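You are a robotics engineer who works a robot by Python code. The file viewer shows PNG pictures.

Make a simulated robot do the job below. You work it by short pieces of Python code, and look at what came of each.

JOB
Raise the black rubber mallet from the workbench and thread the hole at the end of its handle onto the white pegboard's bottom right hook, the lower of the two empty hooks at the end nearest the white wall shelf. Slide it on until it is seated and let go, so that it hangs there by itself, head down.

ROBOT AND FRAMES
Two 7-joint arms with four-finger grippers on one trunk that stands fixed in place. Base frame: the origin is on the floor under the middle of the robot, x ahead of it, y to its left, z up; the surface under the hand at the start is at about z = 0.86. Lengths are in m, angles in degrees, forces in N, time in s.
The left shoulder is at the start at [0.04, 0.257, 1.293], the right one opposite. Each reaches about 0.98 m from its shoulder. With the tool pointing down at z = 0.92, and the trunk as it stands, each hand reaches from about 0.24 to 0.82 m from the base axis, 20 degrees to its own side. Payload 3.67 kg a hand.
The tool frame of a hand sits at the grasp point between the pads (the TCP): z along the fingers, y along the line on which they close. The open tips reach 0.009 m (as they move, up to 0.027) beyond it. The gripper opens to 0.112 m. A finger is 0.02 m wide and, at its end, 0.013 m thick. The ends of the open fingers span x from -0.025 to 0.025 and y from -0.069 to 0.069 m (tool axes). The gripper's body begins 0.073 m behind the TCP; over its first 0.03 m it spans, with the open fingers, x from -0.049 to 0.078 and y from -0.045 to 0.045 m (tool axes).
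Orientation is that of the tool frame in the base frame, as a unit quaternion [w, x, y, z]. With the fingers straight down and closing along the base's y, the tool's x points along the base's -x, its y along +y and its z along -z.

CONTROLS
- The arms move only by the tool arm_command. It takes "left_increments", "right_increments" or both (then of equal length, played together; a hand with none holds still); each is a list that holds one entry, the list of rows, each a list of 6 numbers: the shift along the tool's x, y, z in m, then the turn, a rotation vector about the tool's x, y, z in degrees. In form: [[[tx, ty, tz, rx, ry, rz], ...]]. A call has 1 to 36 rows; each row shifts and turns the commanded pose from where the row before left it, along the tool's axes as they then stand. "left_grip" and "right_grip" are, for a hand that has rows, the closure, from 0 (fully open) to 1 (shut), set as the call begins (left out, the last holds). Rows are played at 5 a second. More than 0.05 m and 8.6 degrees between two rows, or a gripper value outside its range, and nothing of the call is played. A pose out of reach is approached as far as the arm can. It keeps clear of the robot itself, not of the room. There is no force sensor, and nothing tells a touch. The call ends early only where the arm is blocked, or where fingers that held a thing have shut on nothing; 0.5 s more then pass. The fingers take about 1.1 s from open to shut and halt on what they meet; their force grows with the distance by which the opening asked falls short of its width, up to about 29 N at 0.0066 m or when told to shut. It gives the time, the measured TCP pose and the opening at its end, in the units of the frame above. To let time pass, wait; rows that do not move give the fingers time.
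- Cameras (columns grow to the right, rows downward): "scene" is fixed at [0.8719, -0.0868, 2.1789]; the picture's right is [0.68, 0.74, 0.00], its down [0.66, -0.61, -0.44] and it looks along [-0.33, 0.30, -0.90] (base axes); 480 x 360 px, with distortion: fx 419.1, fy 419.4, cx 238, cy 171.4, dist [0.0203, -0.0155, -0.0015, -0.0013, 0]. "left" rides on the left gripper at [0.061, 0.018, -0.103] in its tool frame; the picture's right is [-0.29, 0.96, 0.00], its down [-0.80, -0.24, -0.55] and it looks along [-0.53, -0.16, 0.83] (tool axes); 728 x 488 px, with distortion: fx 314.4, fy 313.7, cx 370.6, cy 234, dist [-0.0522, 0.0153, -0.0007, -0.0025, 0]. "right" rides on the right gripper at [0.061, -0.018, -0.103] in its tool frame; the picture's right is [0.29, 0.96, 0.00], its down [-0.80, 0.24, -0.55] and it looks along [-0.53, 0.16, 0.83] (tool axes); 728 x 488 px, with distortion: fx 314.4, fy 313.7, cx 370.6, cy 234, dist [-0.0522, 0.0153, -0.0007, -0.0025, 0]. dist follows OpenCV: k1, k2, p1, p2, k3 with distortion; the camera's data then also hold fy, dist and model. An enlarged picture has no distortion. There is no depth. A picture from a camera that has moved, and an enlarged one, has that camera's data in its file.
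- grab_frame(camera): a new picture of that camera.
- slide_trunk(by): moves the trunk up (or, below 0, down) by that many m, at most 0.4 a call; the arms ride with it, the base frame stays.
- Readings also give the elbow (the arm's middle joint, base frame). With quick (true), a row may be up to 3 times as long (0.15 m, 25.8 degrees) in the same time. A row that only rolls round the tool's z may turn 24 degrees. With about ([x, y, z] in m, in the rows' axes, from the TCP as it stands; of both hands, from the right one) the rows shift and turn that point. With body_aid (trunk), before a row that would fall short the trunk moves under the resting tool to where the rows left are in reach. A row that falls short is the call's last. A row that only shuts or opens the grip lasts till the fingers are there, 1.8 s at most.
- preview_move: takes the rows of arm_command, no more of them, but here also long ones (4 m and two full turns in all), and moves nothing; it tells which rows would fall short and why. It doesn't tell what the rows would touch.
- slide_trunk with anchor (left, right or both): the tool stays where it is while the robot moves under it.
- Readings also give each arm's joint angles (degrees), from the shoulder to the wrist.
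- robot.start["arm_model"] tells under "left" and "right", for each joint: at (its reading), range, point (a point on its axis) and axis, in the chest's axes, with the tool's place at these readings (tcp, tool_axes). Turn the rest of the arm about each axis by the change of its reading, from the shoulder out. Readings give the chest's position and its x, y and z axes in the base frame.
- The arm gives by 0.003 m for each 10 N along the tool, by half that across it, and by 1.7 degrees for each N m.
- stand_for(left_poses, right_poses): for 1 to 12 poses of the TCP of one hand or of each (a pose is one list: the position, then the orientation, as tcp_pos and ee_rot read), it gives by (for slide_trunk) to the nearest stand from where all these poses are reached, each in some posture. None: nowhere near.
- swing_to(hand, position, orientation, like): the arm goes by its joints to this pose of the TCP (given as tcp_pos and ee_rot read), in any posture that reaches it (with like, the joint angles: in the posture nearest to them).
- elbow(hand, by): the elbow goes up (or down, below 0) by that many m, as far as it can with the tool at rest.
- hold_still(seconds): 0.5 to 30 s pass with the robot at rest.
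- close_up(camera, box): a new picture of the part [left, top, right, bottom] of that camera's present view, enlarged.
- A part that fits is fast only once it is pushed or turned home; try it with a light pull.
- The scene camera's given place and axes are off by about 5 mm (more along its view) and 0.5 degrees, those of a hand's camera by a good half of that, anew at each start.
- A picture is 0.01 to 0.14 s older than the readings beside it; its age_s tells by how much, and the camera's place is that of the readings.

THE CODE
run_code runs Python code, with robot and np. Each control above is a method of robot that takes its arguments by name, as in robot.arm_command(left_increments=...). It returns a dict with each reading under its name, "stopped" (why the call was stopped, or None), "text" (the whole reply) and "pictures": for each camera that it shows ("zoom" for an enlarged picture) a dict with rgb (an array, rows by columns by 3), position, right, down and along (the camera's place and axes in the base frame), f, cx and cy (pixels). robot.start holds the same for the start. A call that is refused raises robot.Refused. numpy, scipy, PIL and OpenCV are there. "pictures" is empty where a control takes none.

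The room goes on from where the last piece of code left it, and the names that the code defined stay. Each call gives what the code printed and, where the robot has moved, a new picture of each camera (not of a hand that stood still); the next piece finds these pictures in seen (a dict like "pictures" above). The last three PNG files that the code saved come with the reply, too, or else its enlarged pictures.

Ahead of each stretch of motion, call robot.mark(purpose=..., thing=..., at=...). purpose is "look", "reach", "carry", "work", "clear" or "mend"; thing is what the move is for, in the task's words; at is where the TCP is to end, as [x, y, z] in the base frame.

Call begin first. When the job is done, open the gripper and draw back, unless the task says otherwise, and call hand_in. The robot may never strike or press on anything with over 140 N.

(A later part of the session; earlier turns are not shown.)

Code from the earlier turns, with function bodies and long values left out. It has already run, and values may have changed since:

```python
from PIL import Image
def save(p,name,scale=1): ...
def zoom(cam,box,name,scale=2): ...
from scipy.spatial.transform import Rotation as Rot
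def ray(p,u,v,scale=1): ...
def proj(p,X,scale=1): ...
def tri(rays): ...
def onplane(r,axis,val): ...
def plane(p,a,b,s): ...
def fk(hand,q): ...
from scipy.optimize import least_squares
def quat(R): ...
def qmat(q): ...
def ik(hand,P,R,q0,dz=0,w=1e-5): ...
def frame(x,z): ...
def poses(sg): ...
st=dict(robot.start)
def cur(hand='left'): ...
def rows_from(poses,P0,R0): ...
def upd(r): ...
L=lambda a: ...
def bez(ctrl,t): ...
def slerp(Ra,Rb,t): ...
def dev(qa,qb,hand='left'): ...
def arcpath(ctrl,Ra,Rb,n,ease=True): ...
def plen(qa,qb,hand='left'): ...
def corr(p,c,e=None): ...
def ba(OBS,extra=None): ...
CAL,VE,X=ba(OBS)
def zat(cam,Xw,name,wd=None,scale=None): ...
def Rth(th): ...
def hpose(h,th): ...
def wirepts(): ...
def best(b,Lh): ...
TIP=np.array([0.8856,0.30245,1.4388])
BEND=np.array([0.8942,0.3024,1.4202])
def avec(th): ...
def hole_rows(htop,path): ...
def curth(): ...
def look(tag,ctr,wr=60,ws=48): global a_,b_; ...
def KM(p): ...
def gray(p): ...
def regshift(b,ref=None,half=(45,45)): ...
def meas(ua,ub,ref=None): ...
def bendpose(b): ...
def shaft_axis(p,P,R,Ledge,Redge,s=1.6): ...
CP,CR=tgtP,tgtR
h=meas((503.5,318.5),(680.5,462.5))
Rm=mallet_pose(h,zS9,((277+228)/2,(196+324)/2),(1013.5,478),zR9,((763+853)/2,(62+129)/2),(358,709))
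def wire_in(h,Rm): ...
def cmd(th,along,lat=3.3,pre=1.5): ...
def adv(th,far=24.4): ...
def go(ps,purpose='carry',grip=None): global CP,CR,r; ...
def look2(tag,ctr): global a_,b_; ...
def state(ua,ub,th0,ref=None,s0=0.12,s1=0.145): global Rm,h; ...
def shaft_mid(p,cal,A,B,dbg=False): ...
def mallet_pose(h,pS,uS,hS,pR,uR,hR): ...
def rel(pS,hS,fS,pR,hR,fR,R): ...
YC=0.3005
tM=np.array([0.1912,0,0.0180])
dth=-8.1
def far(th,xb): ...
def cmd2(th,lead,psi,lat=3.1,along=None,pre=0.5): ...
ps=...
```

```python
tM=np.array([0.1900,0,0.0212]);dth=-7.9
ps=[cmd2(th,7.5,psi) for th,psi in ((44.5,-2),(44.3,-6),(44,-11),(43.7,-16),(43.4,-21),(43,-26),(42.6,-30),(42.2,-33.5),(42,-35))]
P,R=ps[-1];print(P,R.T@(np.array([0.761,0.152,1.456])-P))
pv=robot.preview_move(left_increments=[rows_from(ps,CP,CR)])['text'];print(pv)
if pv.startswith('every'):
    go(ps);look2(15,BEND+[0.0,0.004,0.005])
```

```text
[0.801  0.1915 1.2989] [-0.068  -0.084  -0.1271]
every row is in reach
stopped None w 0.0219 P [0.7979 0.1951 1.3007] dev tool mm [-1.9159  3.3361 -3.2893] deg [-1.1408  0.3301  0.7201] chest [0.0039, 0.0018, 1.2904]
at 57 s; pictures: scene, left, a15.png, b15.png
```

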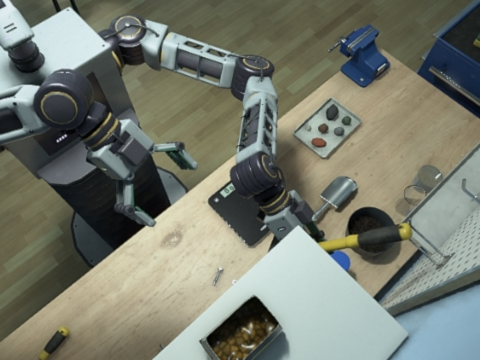

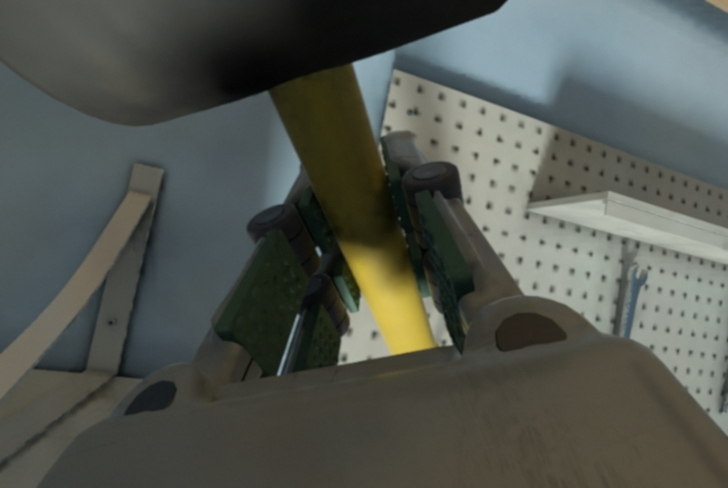

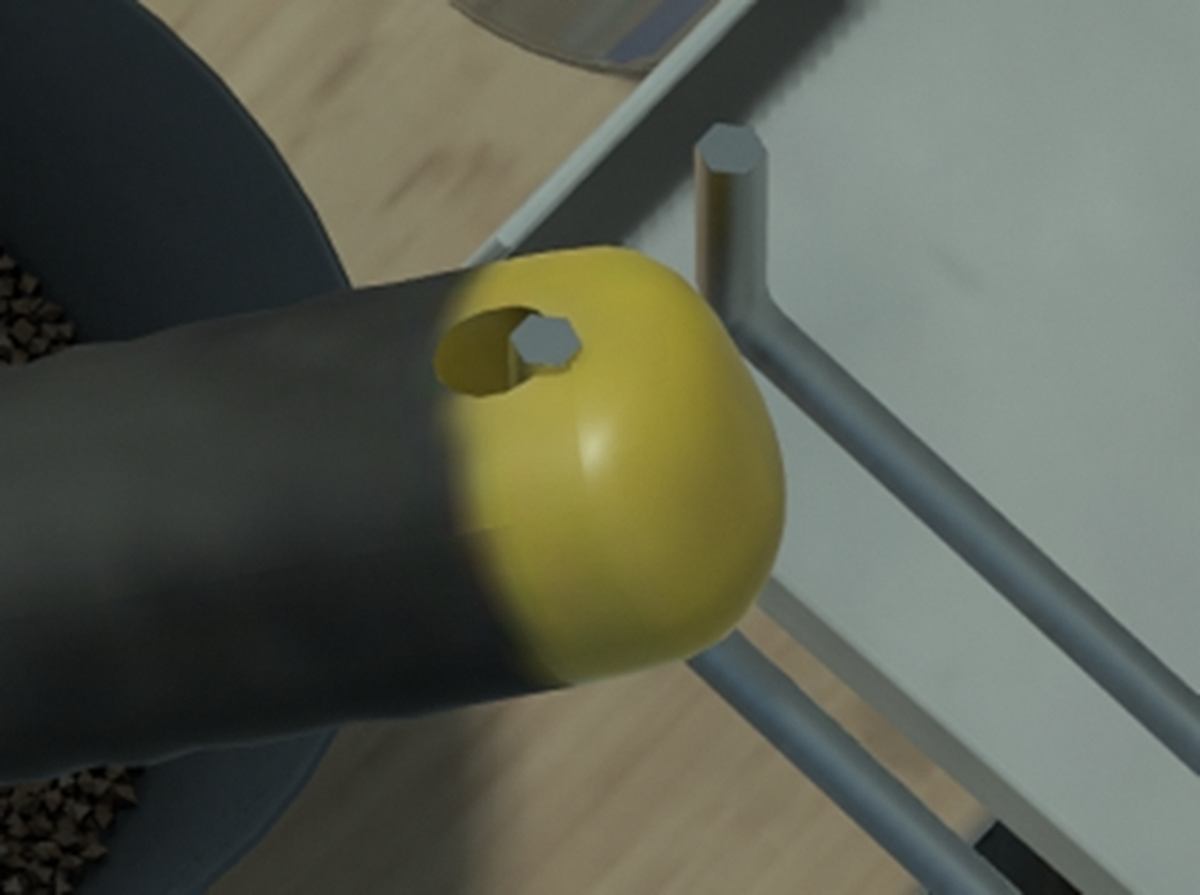

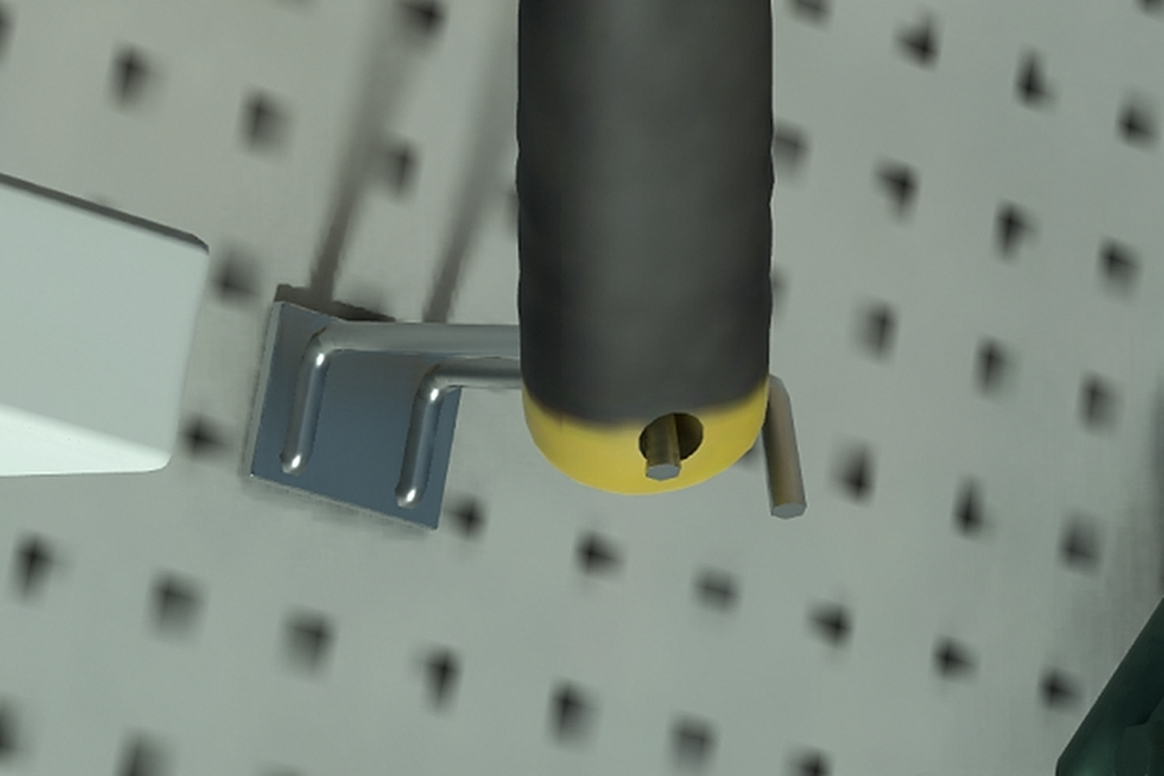

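```python
def state2(ua,ub,seam=None,ref=None,s0=0.118,s1=0.135):
    global h,Rm
    s,sc=regshift(b_,ref)
    ca,cb=corr(a_,CAL['scene']),corr(b_,CAL['right'])
    h,e=tri([ray(ca,*ua,2.5),ray(cb,*(np.array(ub)-s),1.6)])
    Rt=cur()[1];R=Rt@Rot.from_euler('y',-dth,degrees=True).as_matrix();A=h+R@[s0,0,0.0127];B=h+R@[s1,0,0.0127]
    rays=[]
    for cam,pz,uv,sf in (('scene',ca,ua,2.5),('right',cb,ub,1.6)):
        p=robot.grab_frame(camera=cam)['pictures'][cam];q=proj(corr(p,CAL[cam]),(A+B)/2);wd,ht=(80,60) if cam=='scene' else (140,94)
        p=robot.close_up(camera=cam,box=[round(q[0]-wd/2),round(q[1]-ht/2),round(q[0]+wd/2),round(q[1]+ht/2)])['pictures']['zoom']
        c=corr(p,CAL[cam]);m=shaft_mid(p,CAL[cam],A,B);o,d=ray(pz,*uv,sf)
        rays.append(ray(c,*(m+proj(c,h)-proj(c,o+d))))
    def f(x):
        Rr=Rt@Rot.from_rotvec(np.radians(x)).as_matrix();c=h+0.0127*Rr[:,2];out=[]
        for o,d in rays:
            n=np.cross(d,Rr[:,0]);out.append(1e3*n@(c-o)/np.linalg.norm(n)/0.3)
        out+=[x[2]/1.5,x[0]/3]
        if seam is not None:
            Xs=h+Rr@[0.0028,-0.0137,0.0044]
            out+=list((proj(ca,Xs,2.5)-proj(ca,h,2.5)-np.array(seam[0])+ua)/3.5)+list((proj(cb,Xs,1.6)-proj(cb,h,1.6)-np.array(seam[1])+ub)/3)
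        return out
    so=least_squares(f,[0,-dth,0]);Rm=Rt@Rot.from_rotvec(np.radians(so.x)).as_matrix();z=Rm[:,2];th=np.degrees(np.arctan2(-z[2],z[0]))
    print('in hand',so.x,so.fun,'\ntheta',th,'axis out of plane',np.degrees(np.arcsin(z[1])),'psi',np.degrees(np.arcsin(Rm[1,0])))
    print('hole',h,e,sc);wire_in(h,Rm);print('bend in plane frame',1e3*Rth(th).T@(BEND-h),'tip',1e3*Rth(th).T@(TIP-h))
    P,R=cur();print('TCP in mallet',Rm.T@(P-h),'cmd in mallet',Rm.T@(CP-h),np.degrees(Rot.from_matrix(Rm.T@CR).as_rotvec()))
    Image.new('RGB',(8,8)).save('n.png')
state2((495,351),(671,437),seam=((468,533),(551,412)))
save(robot.grab_frame(camera='right')['pictures']['right'],'rr.png',1.5)
```

```text
edges -64.0 18.5
edges 1.5 1.5
in hand [-2.1293  1.2272  2.6495] [ 0.0867 -0.1164  1.7663 -0.7098  0.6208  0.0165  3.7779  1.53  ] 
theta 39.04502217193975 axis out of plane 6.111392942378388 psi -31.49096983155301
hole [0.8837 0.3013 1.4345] [0.0003 0.0003] 0.9674973
tip [-4.5511 -1.3668 -1.109 ]
bend [ 4.1859  1.6675 17.1771]
shank+4 [ 2.3681  0.1717 20.4265]
shank+8 [ 0.5502 -1.3241 23.676 ]
bend in plane frame [ 4.4378  1.0529 17.1625] tip [-4.5905  1.1029 -1.2334]
TCP in mallet [ 0.1909 -0.0085  0.0062] cmd in mallet [ 0.1925 -0.0122  0.0094] [ 3.2701 -1.5703 -3.3635]
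at 57 s; pictures: n.png, rr.png
```

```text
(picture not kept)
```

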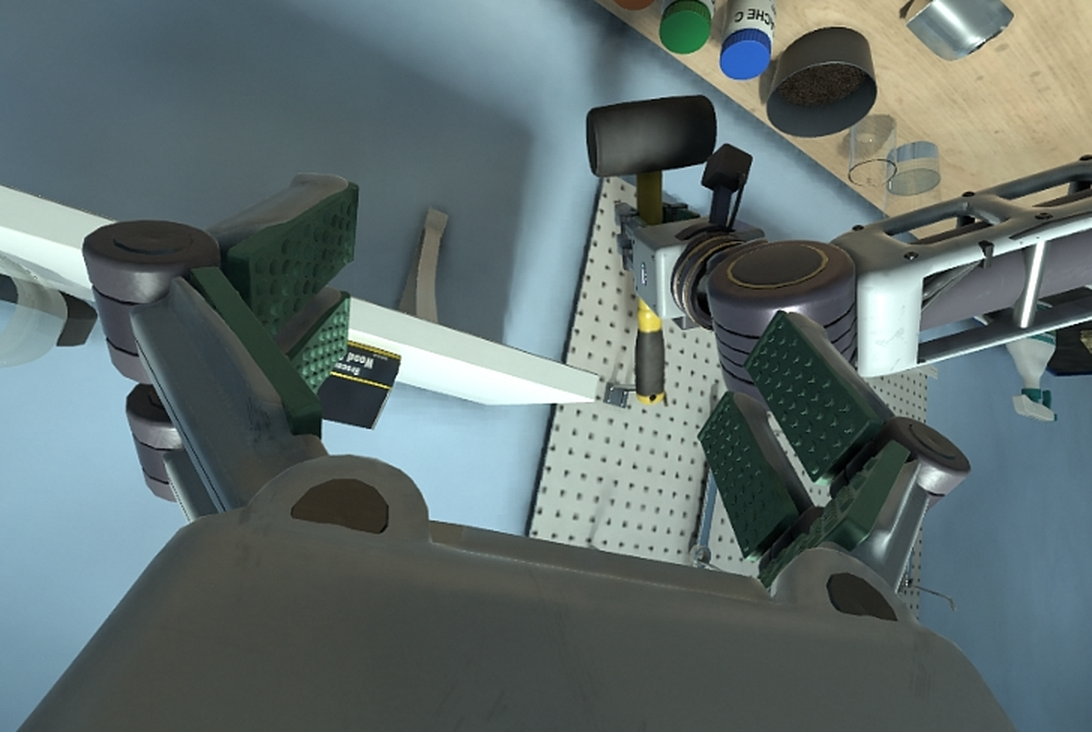

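```python
Rg_=cur()[1]@Rot.from_euler('y',-dth,degrees=True).as_matrix()
c4=zat('right',h+Rg_@[0.278,0,0.0127],'c4.png',wd=130)
c3=zat('scene',h+Rg_@[0.09,0,0.0127],'c3.png',wd=100)
zG5=zoom('left',[0,0,560,375],'zG5.png',1.6)
for X_ in ([0.278,-0.052,0.0127],[0.278,0.052,0.0127],[0.14,0,0.0127],[0.12,0,0.0127]): print(proj(corr(c3,CAL['scene']),h+Rg_@X_,2.5),proj(corr(c4,CAL['right']),h+Rg_@X_,1.6))
print(Rg_.T@(cur()[0]-h));wire_in(h,Rg_)
```

```text
[-442.8166  811.7156] [222.6185 448.3871]
[-286.2913  408.7842] [911.7864 336.3496]
[320.9202 497.2349] [ 559.165 1235.197]
[430.1638 480.462 ] [ 557.7389 1333.6227]
[0.189  0.0005 0.0285]
tip [-4.3301 -1.6146 -1.5665]
bend [ 2.0759  2.5028 17.458 ]
shank+4 [-0.0465  1.0486 20.5373]
shank+8 [-2.1688 -0.4055 23.6165]
at 57 s; pictures: c4.png, c3.png, zG5.png
```

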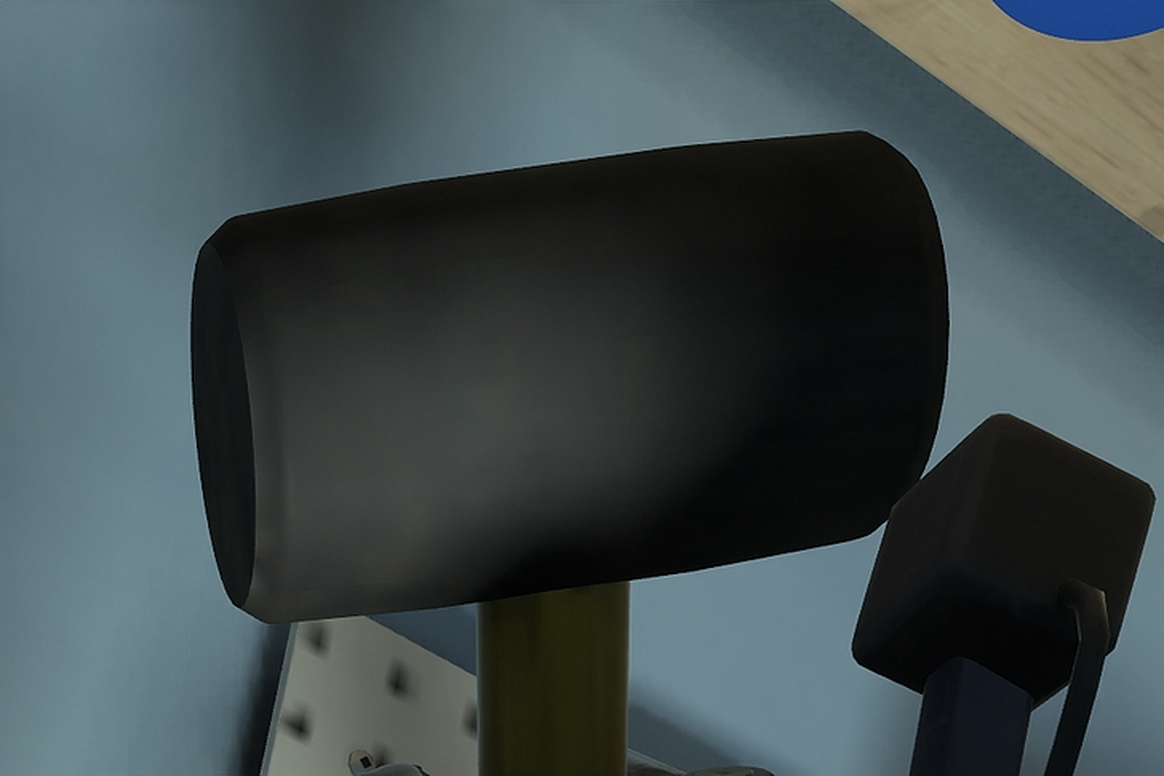

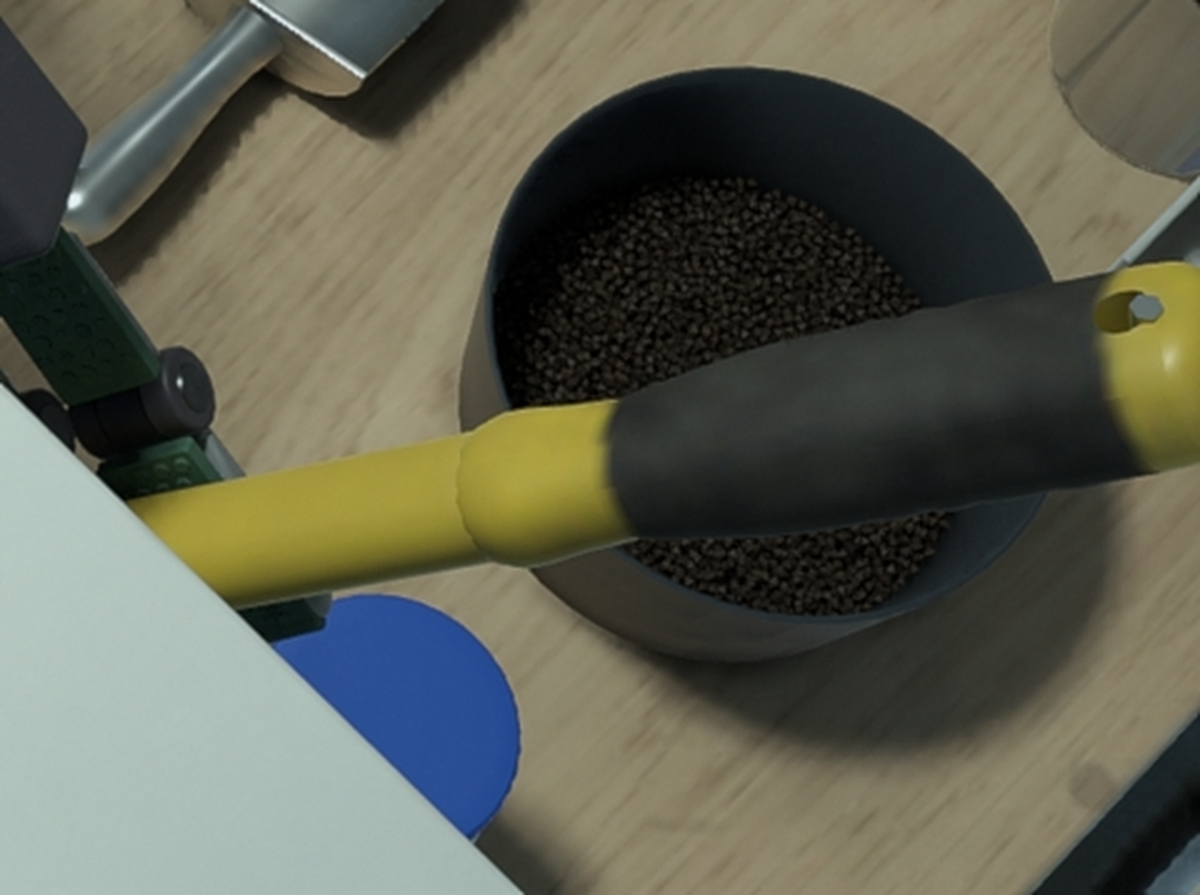

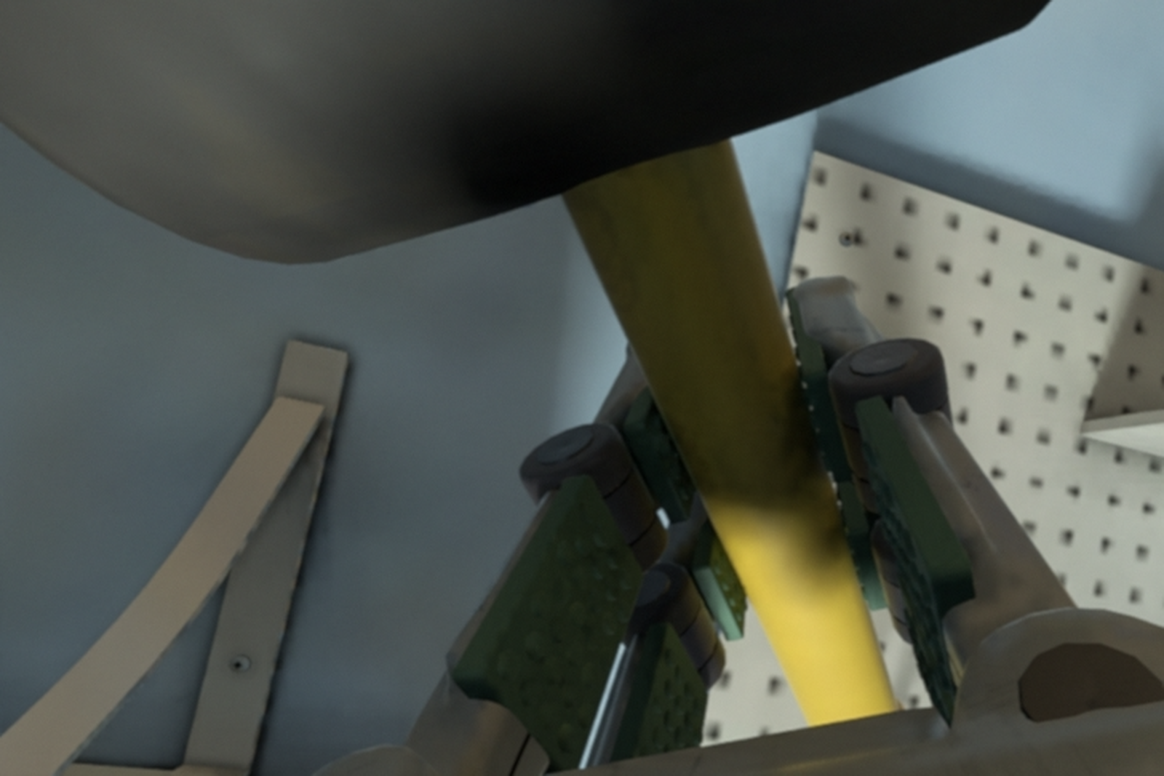

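```python
def fit3(shaftS,holeS,shoulders,face=None):
    global Rm
    Rt=cur()[1];ca=corr(c3,CAL['scene']);cb=corr(c4,CAL['right'])
    s,_=regshift(b_);s=s*c4['f']/b_['f']
    o,d=ray(ca,*(np.array(shaftS)+proj(ca,h,2.5)-holeS),2.5)
    def f(x):
        Rr=Rt@Rot.from_rotvec(np.radians(x[:3])).as_matrix();c=h+0.0127*Rr[:,2]
        n=np.cross(d,Rr[:,0]);out=[1e3*n@(c-o)/np.linalg.norm(n)/0.3]
        q=[proj(cb,h+Rr@[0.278,sg*0.047,0.0127],1.6)+s-np.array(u_) for sg,u_ in zip((-1,1),shoulders)]
        out+=list((q[0]+q[1])/2/10)+[(q[1]-q[0])[1]/3]
        if face is not None:
            v=h+Rr@[0.278,-0.052,0.0127]-cb['position'];v/=np.linalg.norm(v);out.append((np.degrees(np.arcsin(v@Rr[:,1]))-face)/0.7)
        return out
    so=least_squares(f,[0,8,0]);Rm=Rt@Rot.from_rotvec(np.radians(so.x[:3])).as_matrix();z=Rm[:,2];th=np.degrees(np.arctan2(-z[2],z[0]))
    print('in hand',so.x,so.fun,'\ntheta',th,'axis out of plane',np.degrees(np.arcsin(z[1])),'psi',np.degrees(np.arcsin(Rm[1,0])))
    wire_in(h,Rm);print('bend in plane frame',1e3*Rth(th).T@(BEND-h),'tip',1e3*Rth(th).T@(TIP-h))
    P,R=cur();print('TCP in mallet',Rm.T@(P-h),'cmd in mallet',Rm.T@(CP-h),np.degrees(Rot.from_matrix(Rm.T@CR).as_rotvec()))
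fit3((321,526.5),(1124.5,312),((251,419.5),(866,333)),9.0)
```

```text
in hand [-4.1745  4.7753  0.6548] [ 0.1021 -0.6676  0.2955  0.3832  0.0863] 
theta 43.17014817375737 axis out of plane 5.771082255887944 psi -33.871013390359394
tip [-4.4219 -1.4761 -1.4416]
bend [ 3.0393  1.2032 17.4548]
shank+4 [ 1.0747 -0.4642 20.5307]
shank+8 [-0.8898 -2.1315 23.6066]
bend in plane frame [ 3.1917  1.0529 17.4373] tip [-4.4899  1.1029 -1.5604]
TCP in mallet [ 0.1903 -0.0025  0.0181] cmd in mallet [ 0.1918 -0.0061  0.0212] [ 5.343  -5.086  -1.3388]
at 57 s; pictures: none, as the robot has not moved
```

```python
pr=corr(robot.grab_frame(camera='right')['pictures']['right'],CAL['right']);pl_=corr(zG5,CAL['left'])
print('bracket foot',tri([ray(pr,449,213,1.5),ray(pl_,348,352,1.6)]))
print('board corner',tri([ray(pr,603,177,1.5),ray(pl_,815,150,1.6)]))
RIN=Rot.from_rotvec(np.radians([-4.0,5.2,0.4])).as_matrix()   # mallet axes in the tool frame
tM=np.array([0.1905,0,0.0188])
def cmd3(th,lead,psi,lat=3.3,along=None,pre=0.5,roll=0):
    along=far(th,lat) if along is None else along
    R=Rth(th);htop=BEND-R@np.array([lat,0,along])*1e-3;htop[1]=YC
    Rp=R@Rot.from_euler('z',psi,degrees=True).as_matrix()
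    return htop+Rp@(tM+[0,0,lead*1e-3]),Rp@Rot.from_rotvec(np.radians([roll,pre,0])).as_matrix()@RIN.T
Pr,Rr=cur('right');tips=[Pr+Rr@[sx*0.025,0.075,z] for sx in(-1,1) for z in(0.009,-0.03)]
test=[]
for th in (43,38,34,28,24):
    P,R=cmd3(th,0,-44);test.append((P,R));wr=P-0.221*R[:,2];M=R@RIN;hc=P+M@[0.0875,0,-0.006]
    print(th,P,'corner in tool',R.T@(np.array([0.761,0.152,1.456])-P),'wrist',wr,round(min(np.linalg.norm(wr-t) for t in tips),3),'head end',hc-0.052*M[:,1])
print(robot.preview_move(left_increments=[rows_from(test,CP,CR)])['text'],st['left_joint angles'])
```

```text
bracket foot (array([0.9967, 0.043 , 1.2677]), array([0.0019, 0.0019]))
board corner (array([1.0044, 0.2408, 1.1049]), array([0.004, 0.004]))
43 [0.8044 0.1682 1.3211] corner in tool [-0.0478 -0.0683 -0.1158] wrist [0.6276 0.1666 1.4536] 0.112 head end [0.7812 0.07   1.3061]
38 [0.8147 0.1682 1.3126] corner in tool [-0.0561 -0.0763 -0.1214] wrist [0.6269 0.1666 1.4292] 0.127 head end [0.7929 0.07   1.2957]
34 [0.8237 0.1682 1.3064] corner in tool [-0.0629 -0.0829 -0.1254] wrist [0.6283 0.1666 1.4097] 0.141 head end [0.8031 0.07   1.288 ]
28 [0.8388 0.1682 1.2982] corner in tool [-0.0733 -0.0931 -0.1311] wrist [0.6337 0.1666 1.3804] 0.164 head end [0.8203 0.07   1.2777]
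24 [0.8503 0.1682 1.2934] corner in tool [-0.0804 -0.1    -0.1349] wrist [0.6399 0.1666 1.3611] 0.18 head end [0.8332 0.07   1.2717]
every row is in reach [83.1, 32.9, -60.2, 84.6, 39.5, -80.2, 78.6]
at 57 s; pictures: scene
```

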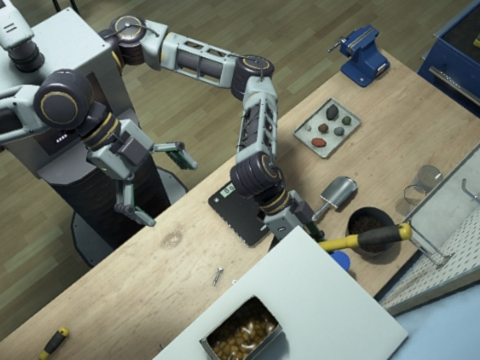

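```python
YC=0.3008
ps=[cmd3(43,1,-35.5,3.3,17.4,0.5,3.5),cmd3(42.8,0,-37.5,3.4,17.1,0.8,1.2),cmd3(42.3,0,-40.5,3.5,16.7,1.0,-0.5),cmd3(41.6,0,-43,3.5,16.2,1.0,-1.0),cmd3(41,0,-44,3.5,15.8,1.0,-1.0)]
go(ps);look2(16,BEND+[0.0,0.004,0.005])
def more():
    global c3,c4
    Rg_=cur()[1]@RIN
    c4=zat('right',h+Rg_@[0.278,0,0.0127],'c4.png',wd=130)
more()
```

```text
stopped None w 0.0224 P [0.8081 0.1709 1.3152] dev tool mm [-0.0714  3.3183  0.7398] deg [-0.4785  0.926   1.1722] chest [0.0075, 0.0021, 1.2898]
at 59 s; pictures: scene, left, a16.png, b16.png, c4.png
```

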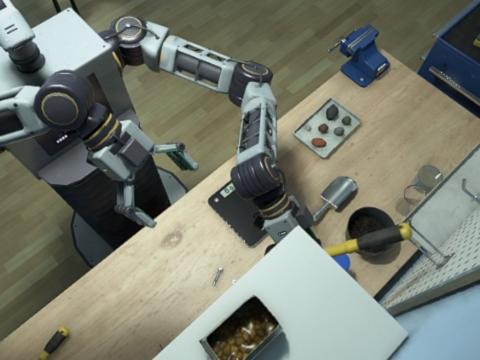

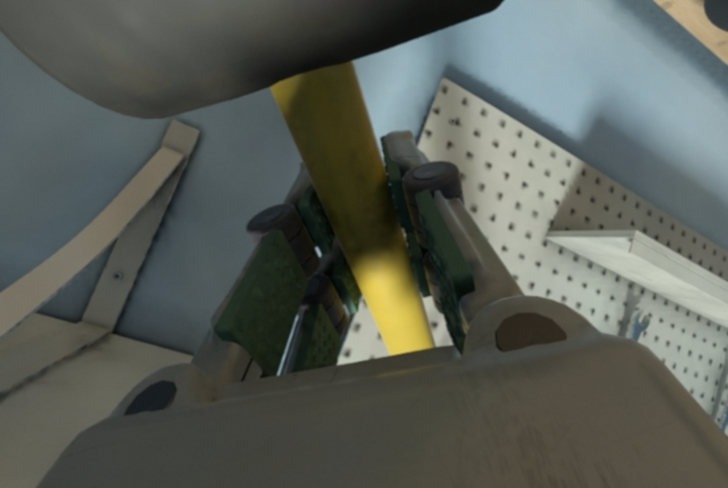

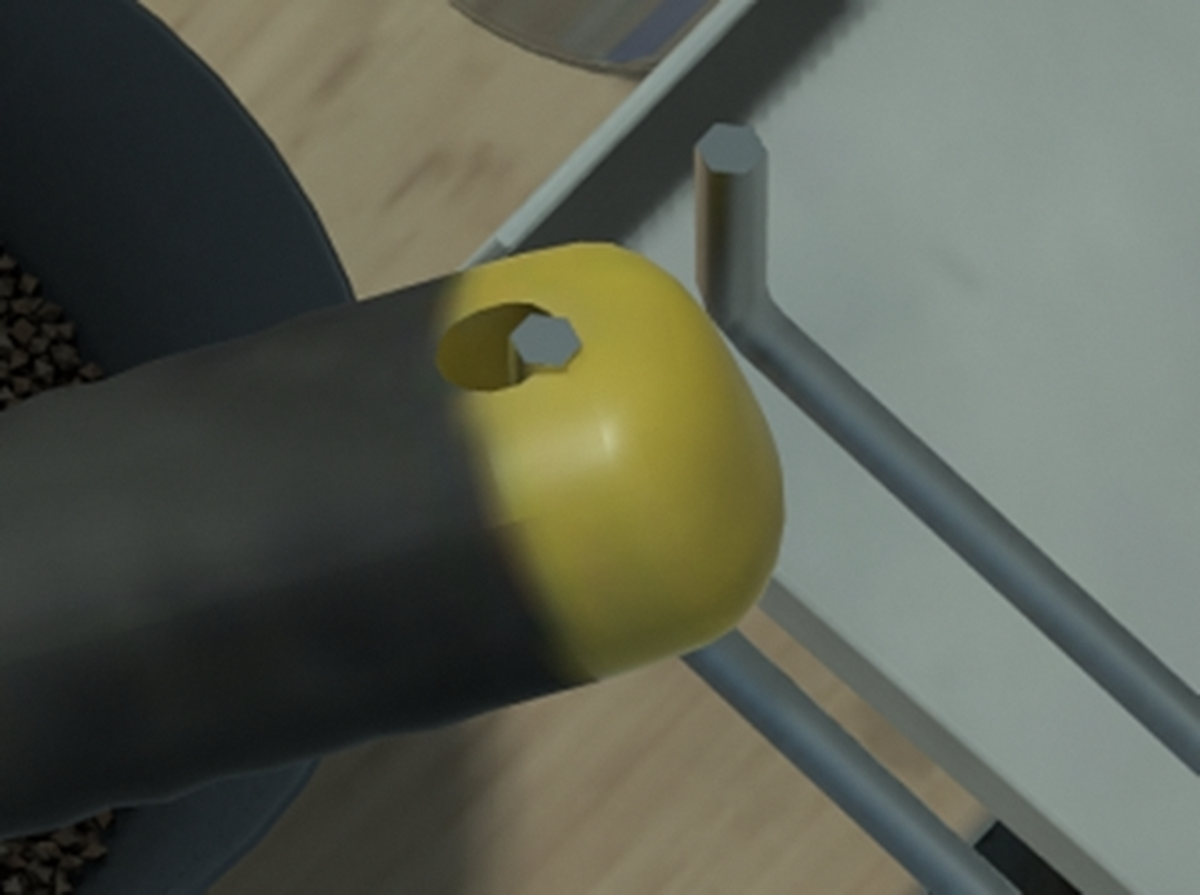

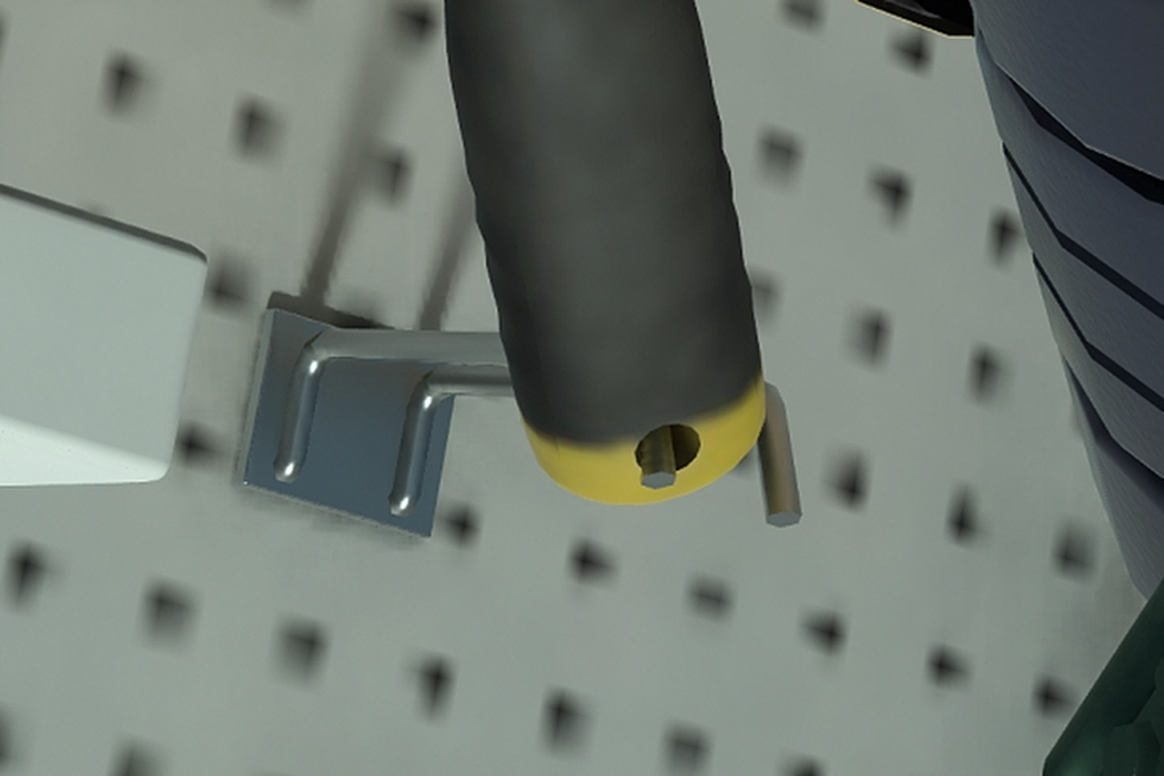

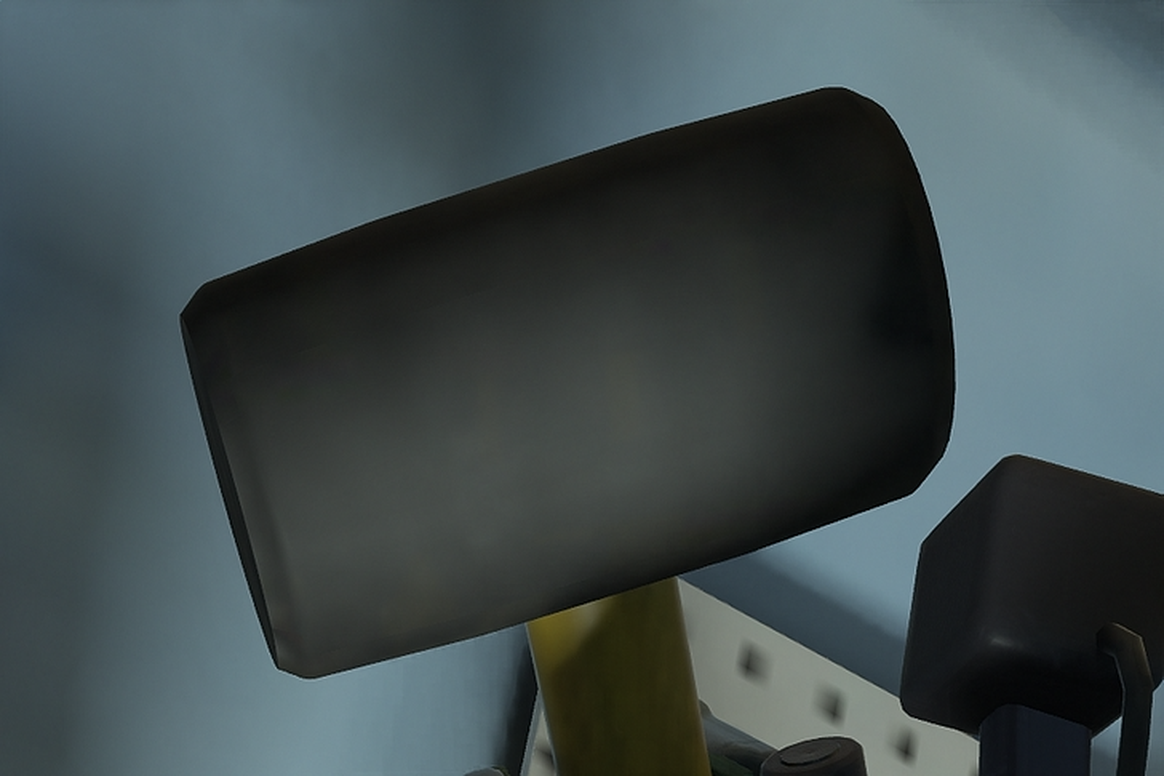

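```python
def state3(ua,ub,shoulders,face=None):
    global h,c3
    s,sc=regshift(b_)
    h,e=tri([ray(corr(a_,CAL['scene']),*ua,2.5),ray(corr(b_,CAL['right']),*(np.array(ub)-s),1.6)]);print('hole',h,e)
    R=cur()[1]@RIN;A=h+R@[0.118,0,0.0127];B=h+R@[0.132,0,0.0127]
    c3=zat('scene',(A+B)/2,'c3.png',wd=80,scale=1)
    m=shaft_mid(c3,CAL['scene'],A,B);o,d=ray(corr(a_,CAL['scene']),*ua,2.5);print('mid',m)
    fit3((m+.5)*2.5-.5,proj(corr(c3,CAL['scene']),o+d,2.5),shoulders,face)
state3((498,346.5),(667.5,448.5),(((205+312)/2,(283+679)/2),((831+912)/2,(86+494)/2)),np.degrees(np.arcsin(16/365)))
```

```text
hole [0.8836 0.3017 1.4346] [0.0003 0.0003]
edges -47.0 18.75
mid [245.2355 194.9854]
in hand [-7.6419  2.181   0.7958] [ 0.0153  0.0053 -0.3171 -0.0957 -0.0288] 
theta 43.70497138432063 axis out of plane 4.598118273138984 psi -42.52915958798068
tip [-3.8223 -2.3266 -1.3604]
bend [ 2.763   1.6021 17.6428]
shank+4 [ 1.0058 -0.313  20.6999]
shank+8 [-0.7515 -2.2281 23.757 ]
bend in plane frame [ 3.117   0.7203 17.6419] tip [-4.3869  0.7703 -1.4267]
TCP in mallet [ 0.1917 -0.0035  0.0174] cmd in mallet [ 0.1917 -0.0067  0.0162] [ 8.1364 -3.0311 -2.0191]
at 59 s; pictures: c3.png
```

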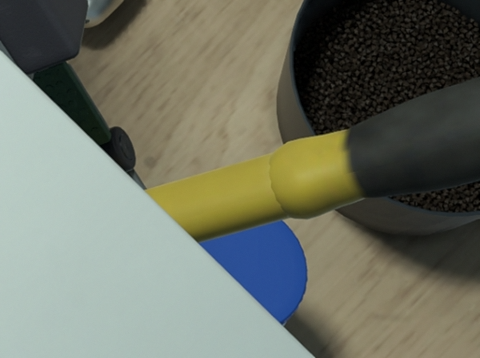

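```python
RIN=Rot.from_rotvec(np.radians([-6.5,2.5,0.3])).as_matrix();tM=np.array([0.1910,0,0.0180])
seq=((43.5,0,-42.5),(43.5,1,-39),(43.4,2,-34),(43.2,3.5,-28),(43,5,-22),(42.6,7,-16),(42.2,9,-10),(41.8,10,-4),(41.4,10,2),(41,10,7.5),(40.7,10,11.5),(40.5,10,13),(40.5,10,11),(40.3,10,6),(40,10,0))
ps=[cmd3(th,ld,psi,3.3,None,0.0) for th,ld,psi in seq]
pv=robot.preview_move(left_increments=[rows_from(ps,CP,CR)])['text'];print(pv)
if pv.startswith('every'):
    go(ps);look2(17,BEND+[0.0,0.004,0.005]);more()
```

```text
every row is in reach
stopped None w 0.026 P [0.7753 0.3004 1.2763] dev tool mm [ -1.4961  -1.6093 -10.5035] deg [0.5808 0.496  0.7609] chest [0.0017, 0.0004, 1.2912]
at 62 s; pictures: scene, left, a17.png, b17.png, c4.png
```

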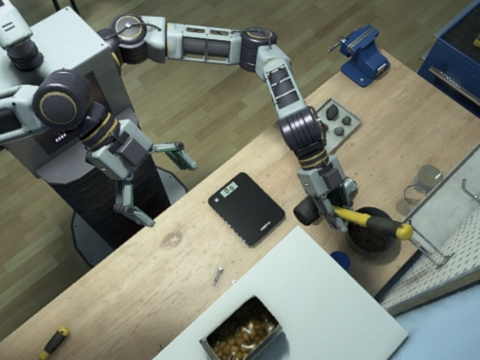

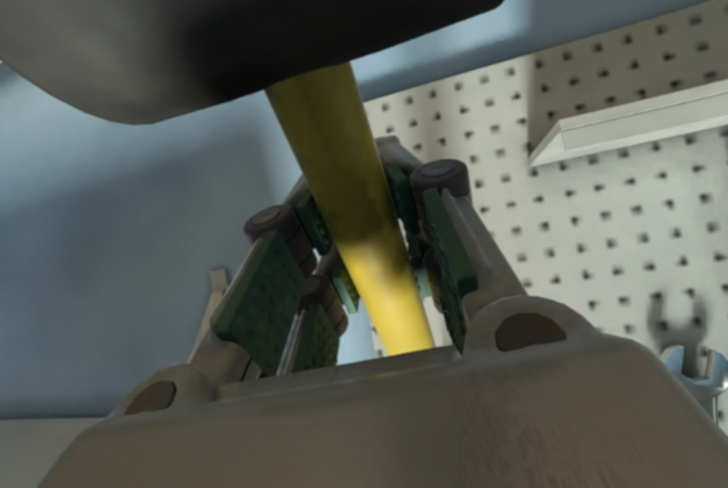

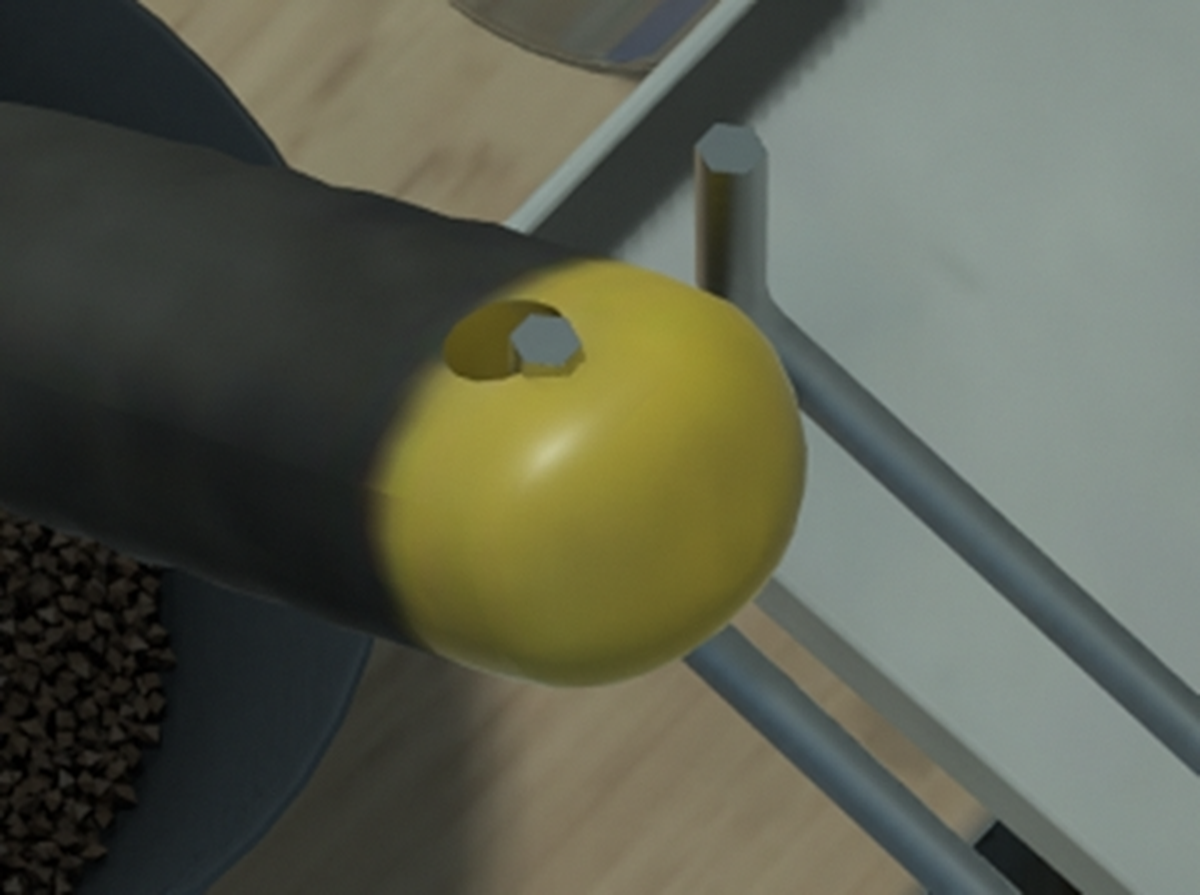

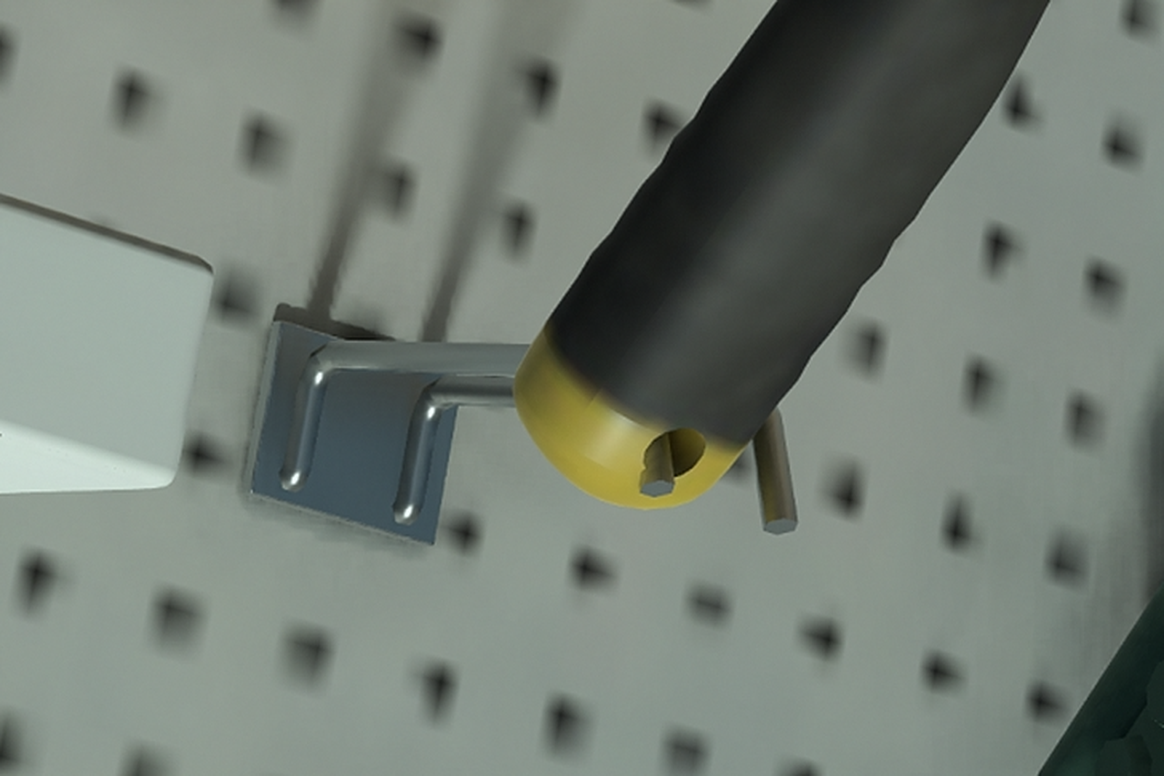

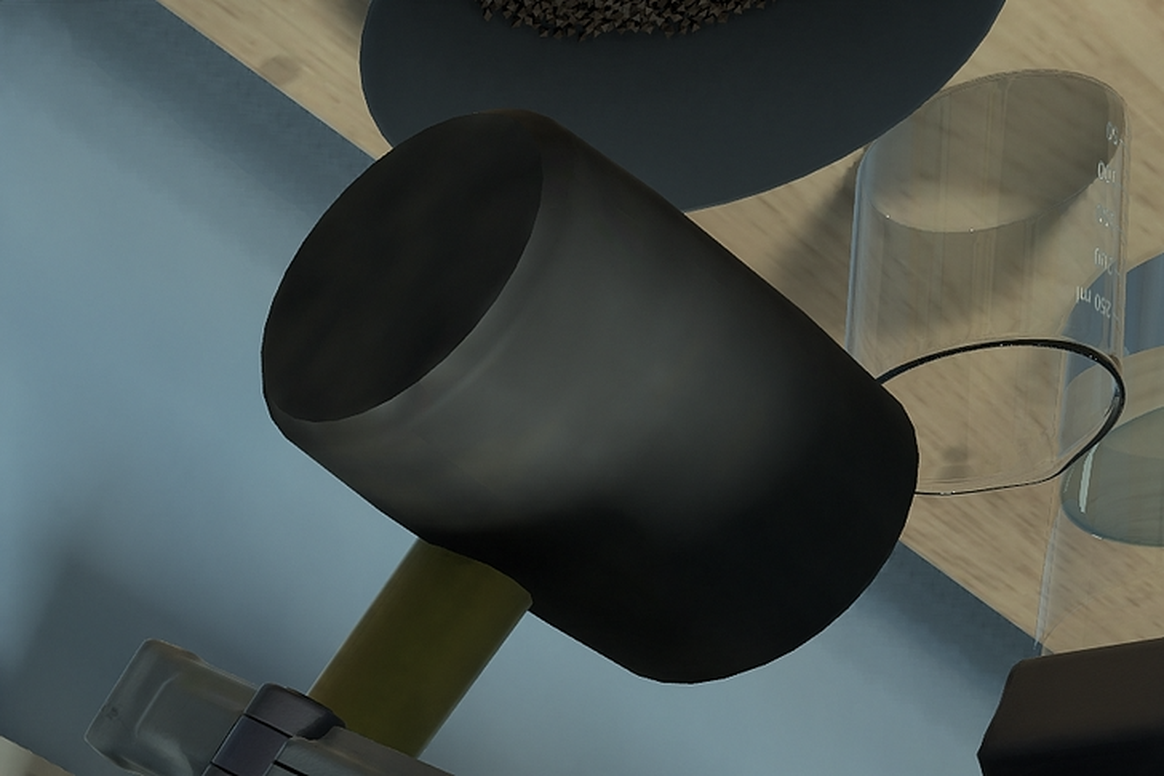

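```python
state3((505,340),(674,453),(((545+286)/2,(117+437)/2),((902+638)/2,(404+675)/2)))
c5=zat('scene',cur()[0],'c5.png',wd=60)
```

```text
hole [0.8836 0.3028 1.4341] [0.0004 0.0004]
edges -32.25 31.75
mid [239.6901 179.7716]
in hand [-6.9926  2.7721  0.3751] [ 0.7807 -1.3801 -0.7713 -0.429 ] 
theta 40.66763460987674 axis out of plane -0.04756214205532915 psi 0.9195306357195137
tip [-4.9022 -0.3106 -1.5878]
bend [ 3.5999 -0.4816 17.0564]
shank+4 [ 1.1767 -0.4101 20.2538]
shank+8 [-1.2466 -0.3385 23.4513]
bend in plane frame [ 3.6072 -0.438  17.056 ] tip [-4.8966 -0.388  -1.5881]
TCP in mallet [ 0.1902 -0.0055  0.0206] cmd in mallet [ 0.1911 -0.0051  0.0313] [ 6.4289 -3.2187 -1.1791]
at 62 s; pictures: c3.png, c5.png
```

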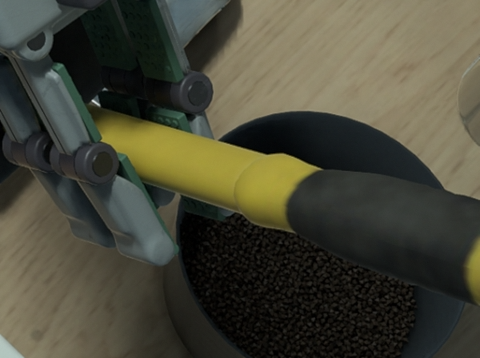

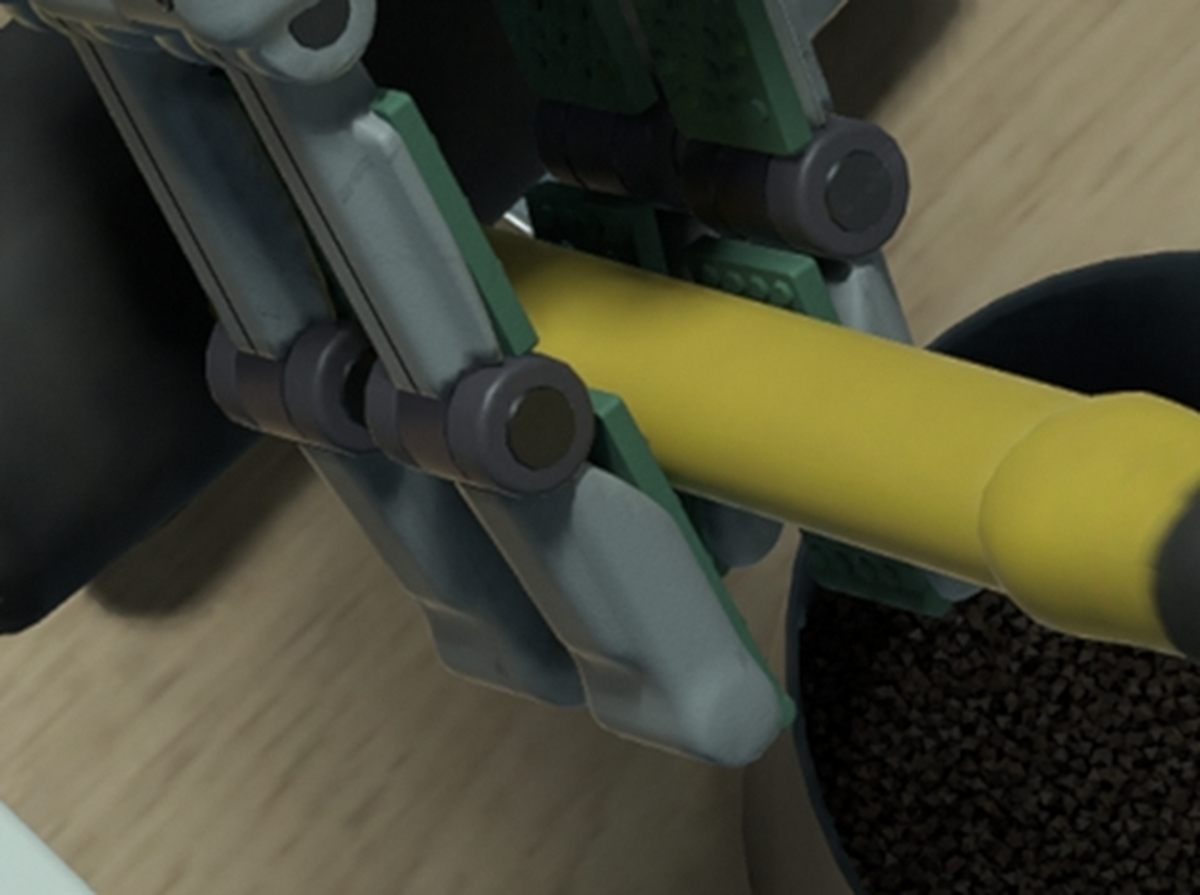

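```python
def mallet_pose(h,pS,uS,hS,pR,uR,hR):
    c1=corr(pS,CAL['scene']);c2=corr(pR,CAL['right'])
    r1=ray(c1,*(np.array(uS)+proj(c1,h,2.5)-hS),2.5);r2=ray(c2,*(np.array(uR)+proj(c2,h,1.6)-hR),1.6)
    P=cur()[0]
    def Rm(x): return Rth(x[0])@Rot.from_euler('z',x[1],degrees=True).as_matrix()
    def f(x):
        R=Rm(x);c=h+0.0127*R[:,2];out=[]
        for o,d in (r1,r2):
            n=np.cross(d,R[:,0]);out.append(1e3*n@(c-o)/np.linalg.norm(n)/0.25)
        return out+[(1e3*R[:,1]@(P-h)+1.5)/1.5]
    s=least_squares(f,[40,0]);print('theta,psi',s.x,s.fun);return Rm(s.x)
state((505,340),(674,453),41)
```

```text
edges -30.25 33.25
edges -31.0 52.5
theta,psi [42.2281 -0.3449] [ 0.3773 -0.3379  0.1357]
hole [0.8836 0.3028 1.4341] [0.0004 0.0004] 0.9699091
tip [-4.8491 -0.4172 -1.7209]
bend [ 3.144 -0.419 17.148]
shank+4 [ 0.6336 -0.4041 20.2782]
shank+8 [-1.8769 -0.3893 23.4085]
TCP in mallet [ 0.1896 -0.0013  0.0258] [ 7.068  -4.2534  0.9825] cmd in mallet [ 0.1902 -0.0009  0.0365] [ 6.5201 -4.7061  0.1708]
at 62 s; pictures: n.png
```

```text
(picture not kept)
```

```python
def swivel(th0,th1,lead,keys,step=7.0,lat=3.4):
    psis=[]
    for a,b in zip(keys[:-1],keys[1:]):
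        n=int(np.ceil(abs(b-a)/step))+1;w=np.ones(n);w[[0,-1]]=0.5
        psis+=list(a+(b-a)*np.cumsum(w)/w.sum())
    ths=np.linspace(th0,th1,len(psis)+1)[1:]
    return [cmd3(t,lead,p,lat,None,0.0) for t,p in zip(ths,psis)]
ps=swivel(40,37.8,10.5,[0,-22,15,0]);print(len(ps))
go(ps);look2(18,BEND+[0.0,0.004,0.005]);more()
```

```text
16
stopped None w 0.0246 P [0.7875 0.3065 1.2683] dev tool mm [-2.4234  5.1244 -5.218 ] deg [0.7895 0.3732 0.5264] chest [0.0045, 0.0021, 1.2924]
at 66 s; pictures: scene, left, a18.png, b18.png, c4.png
```

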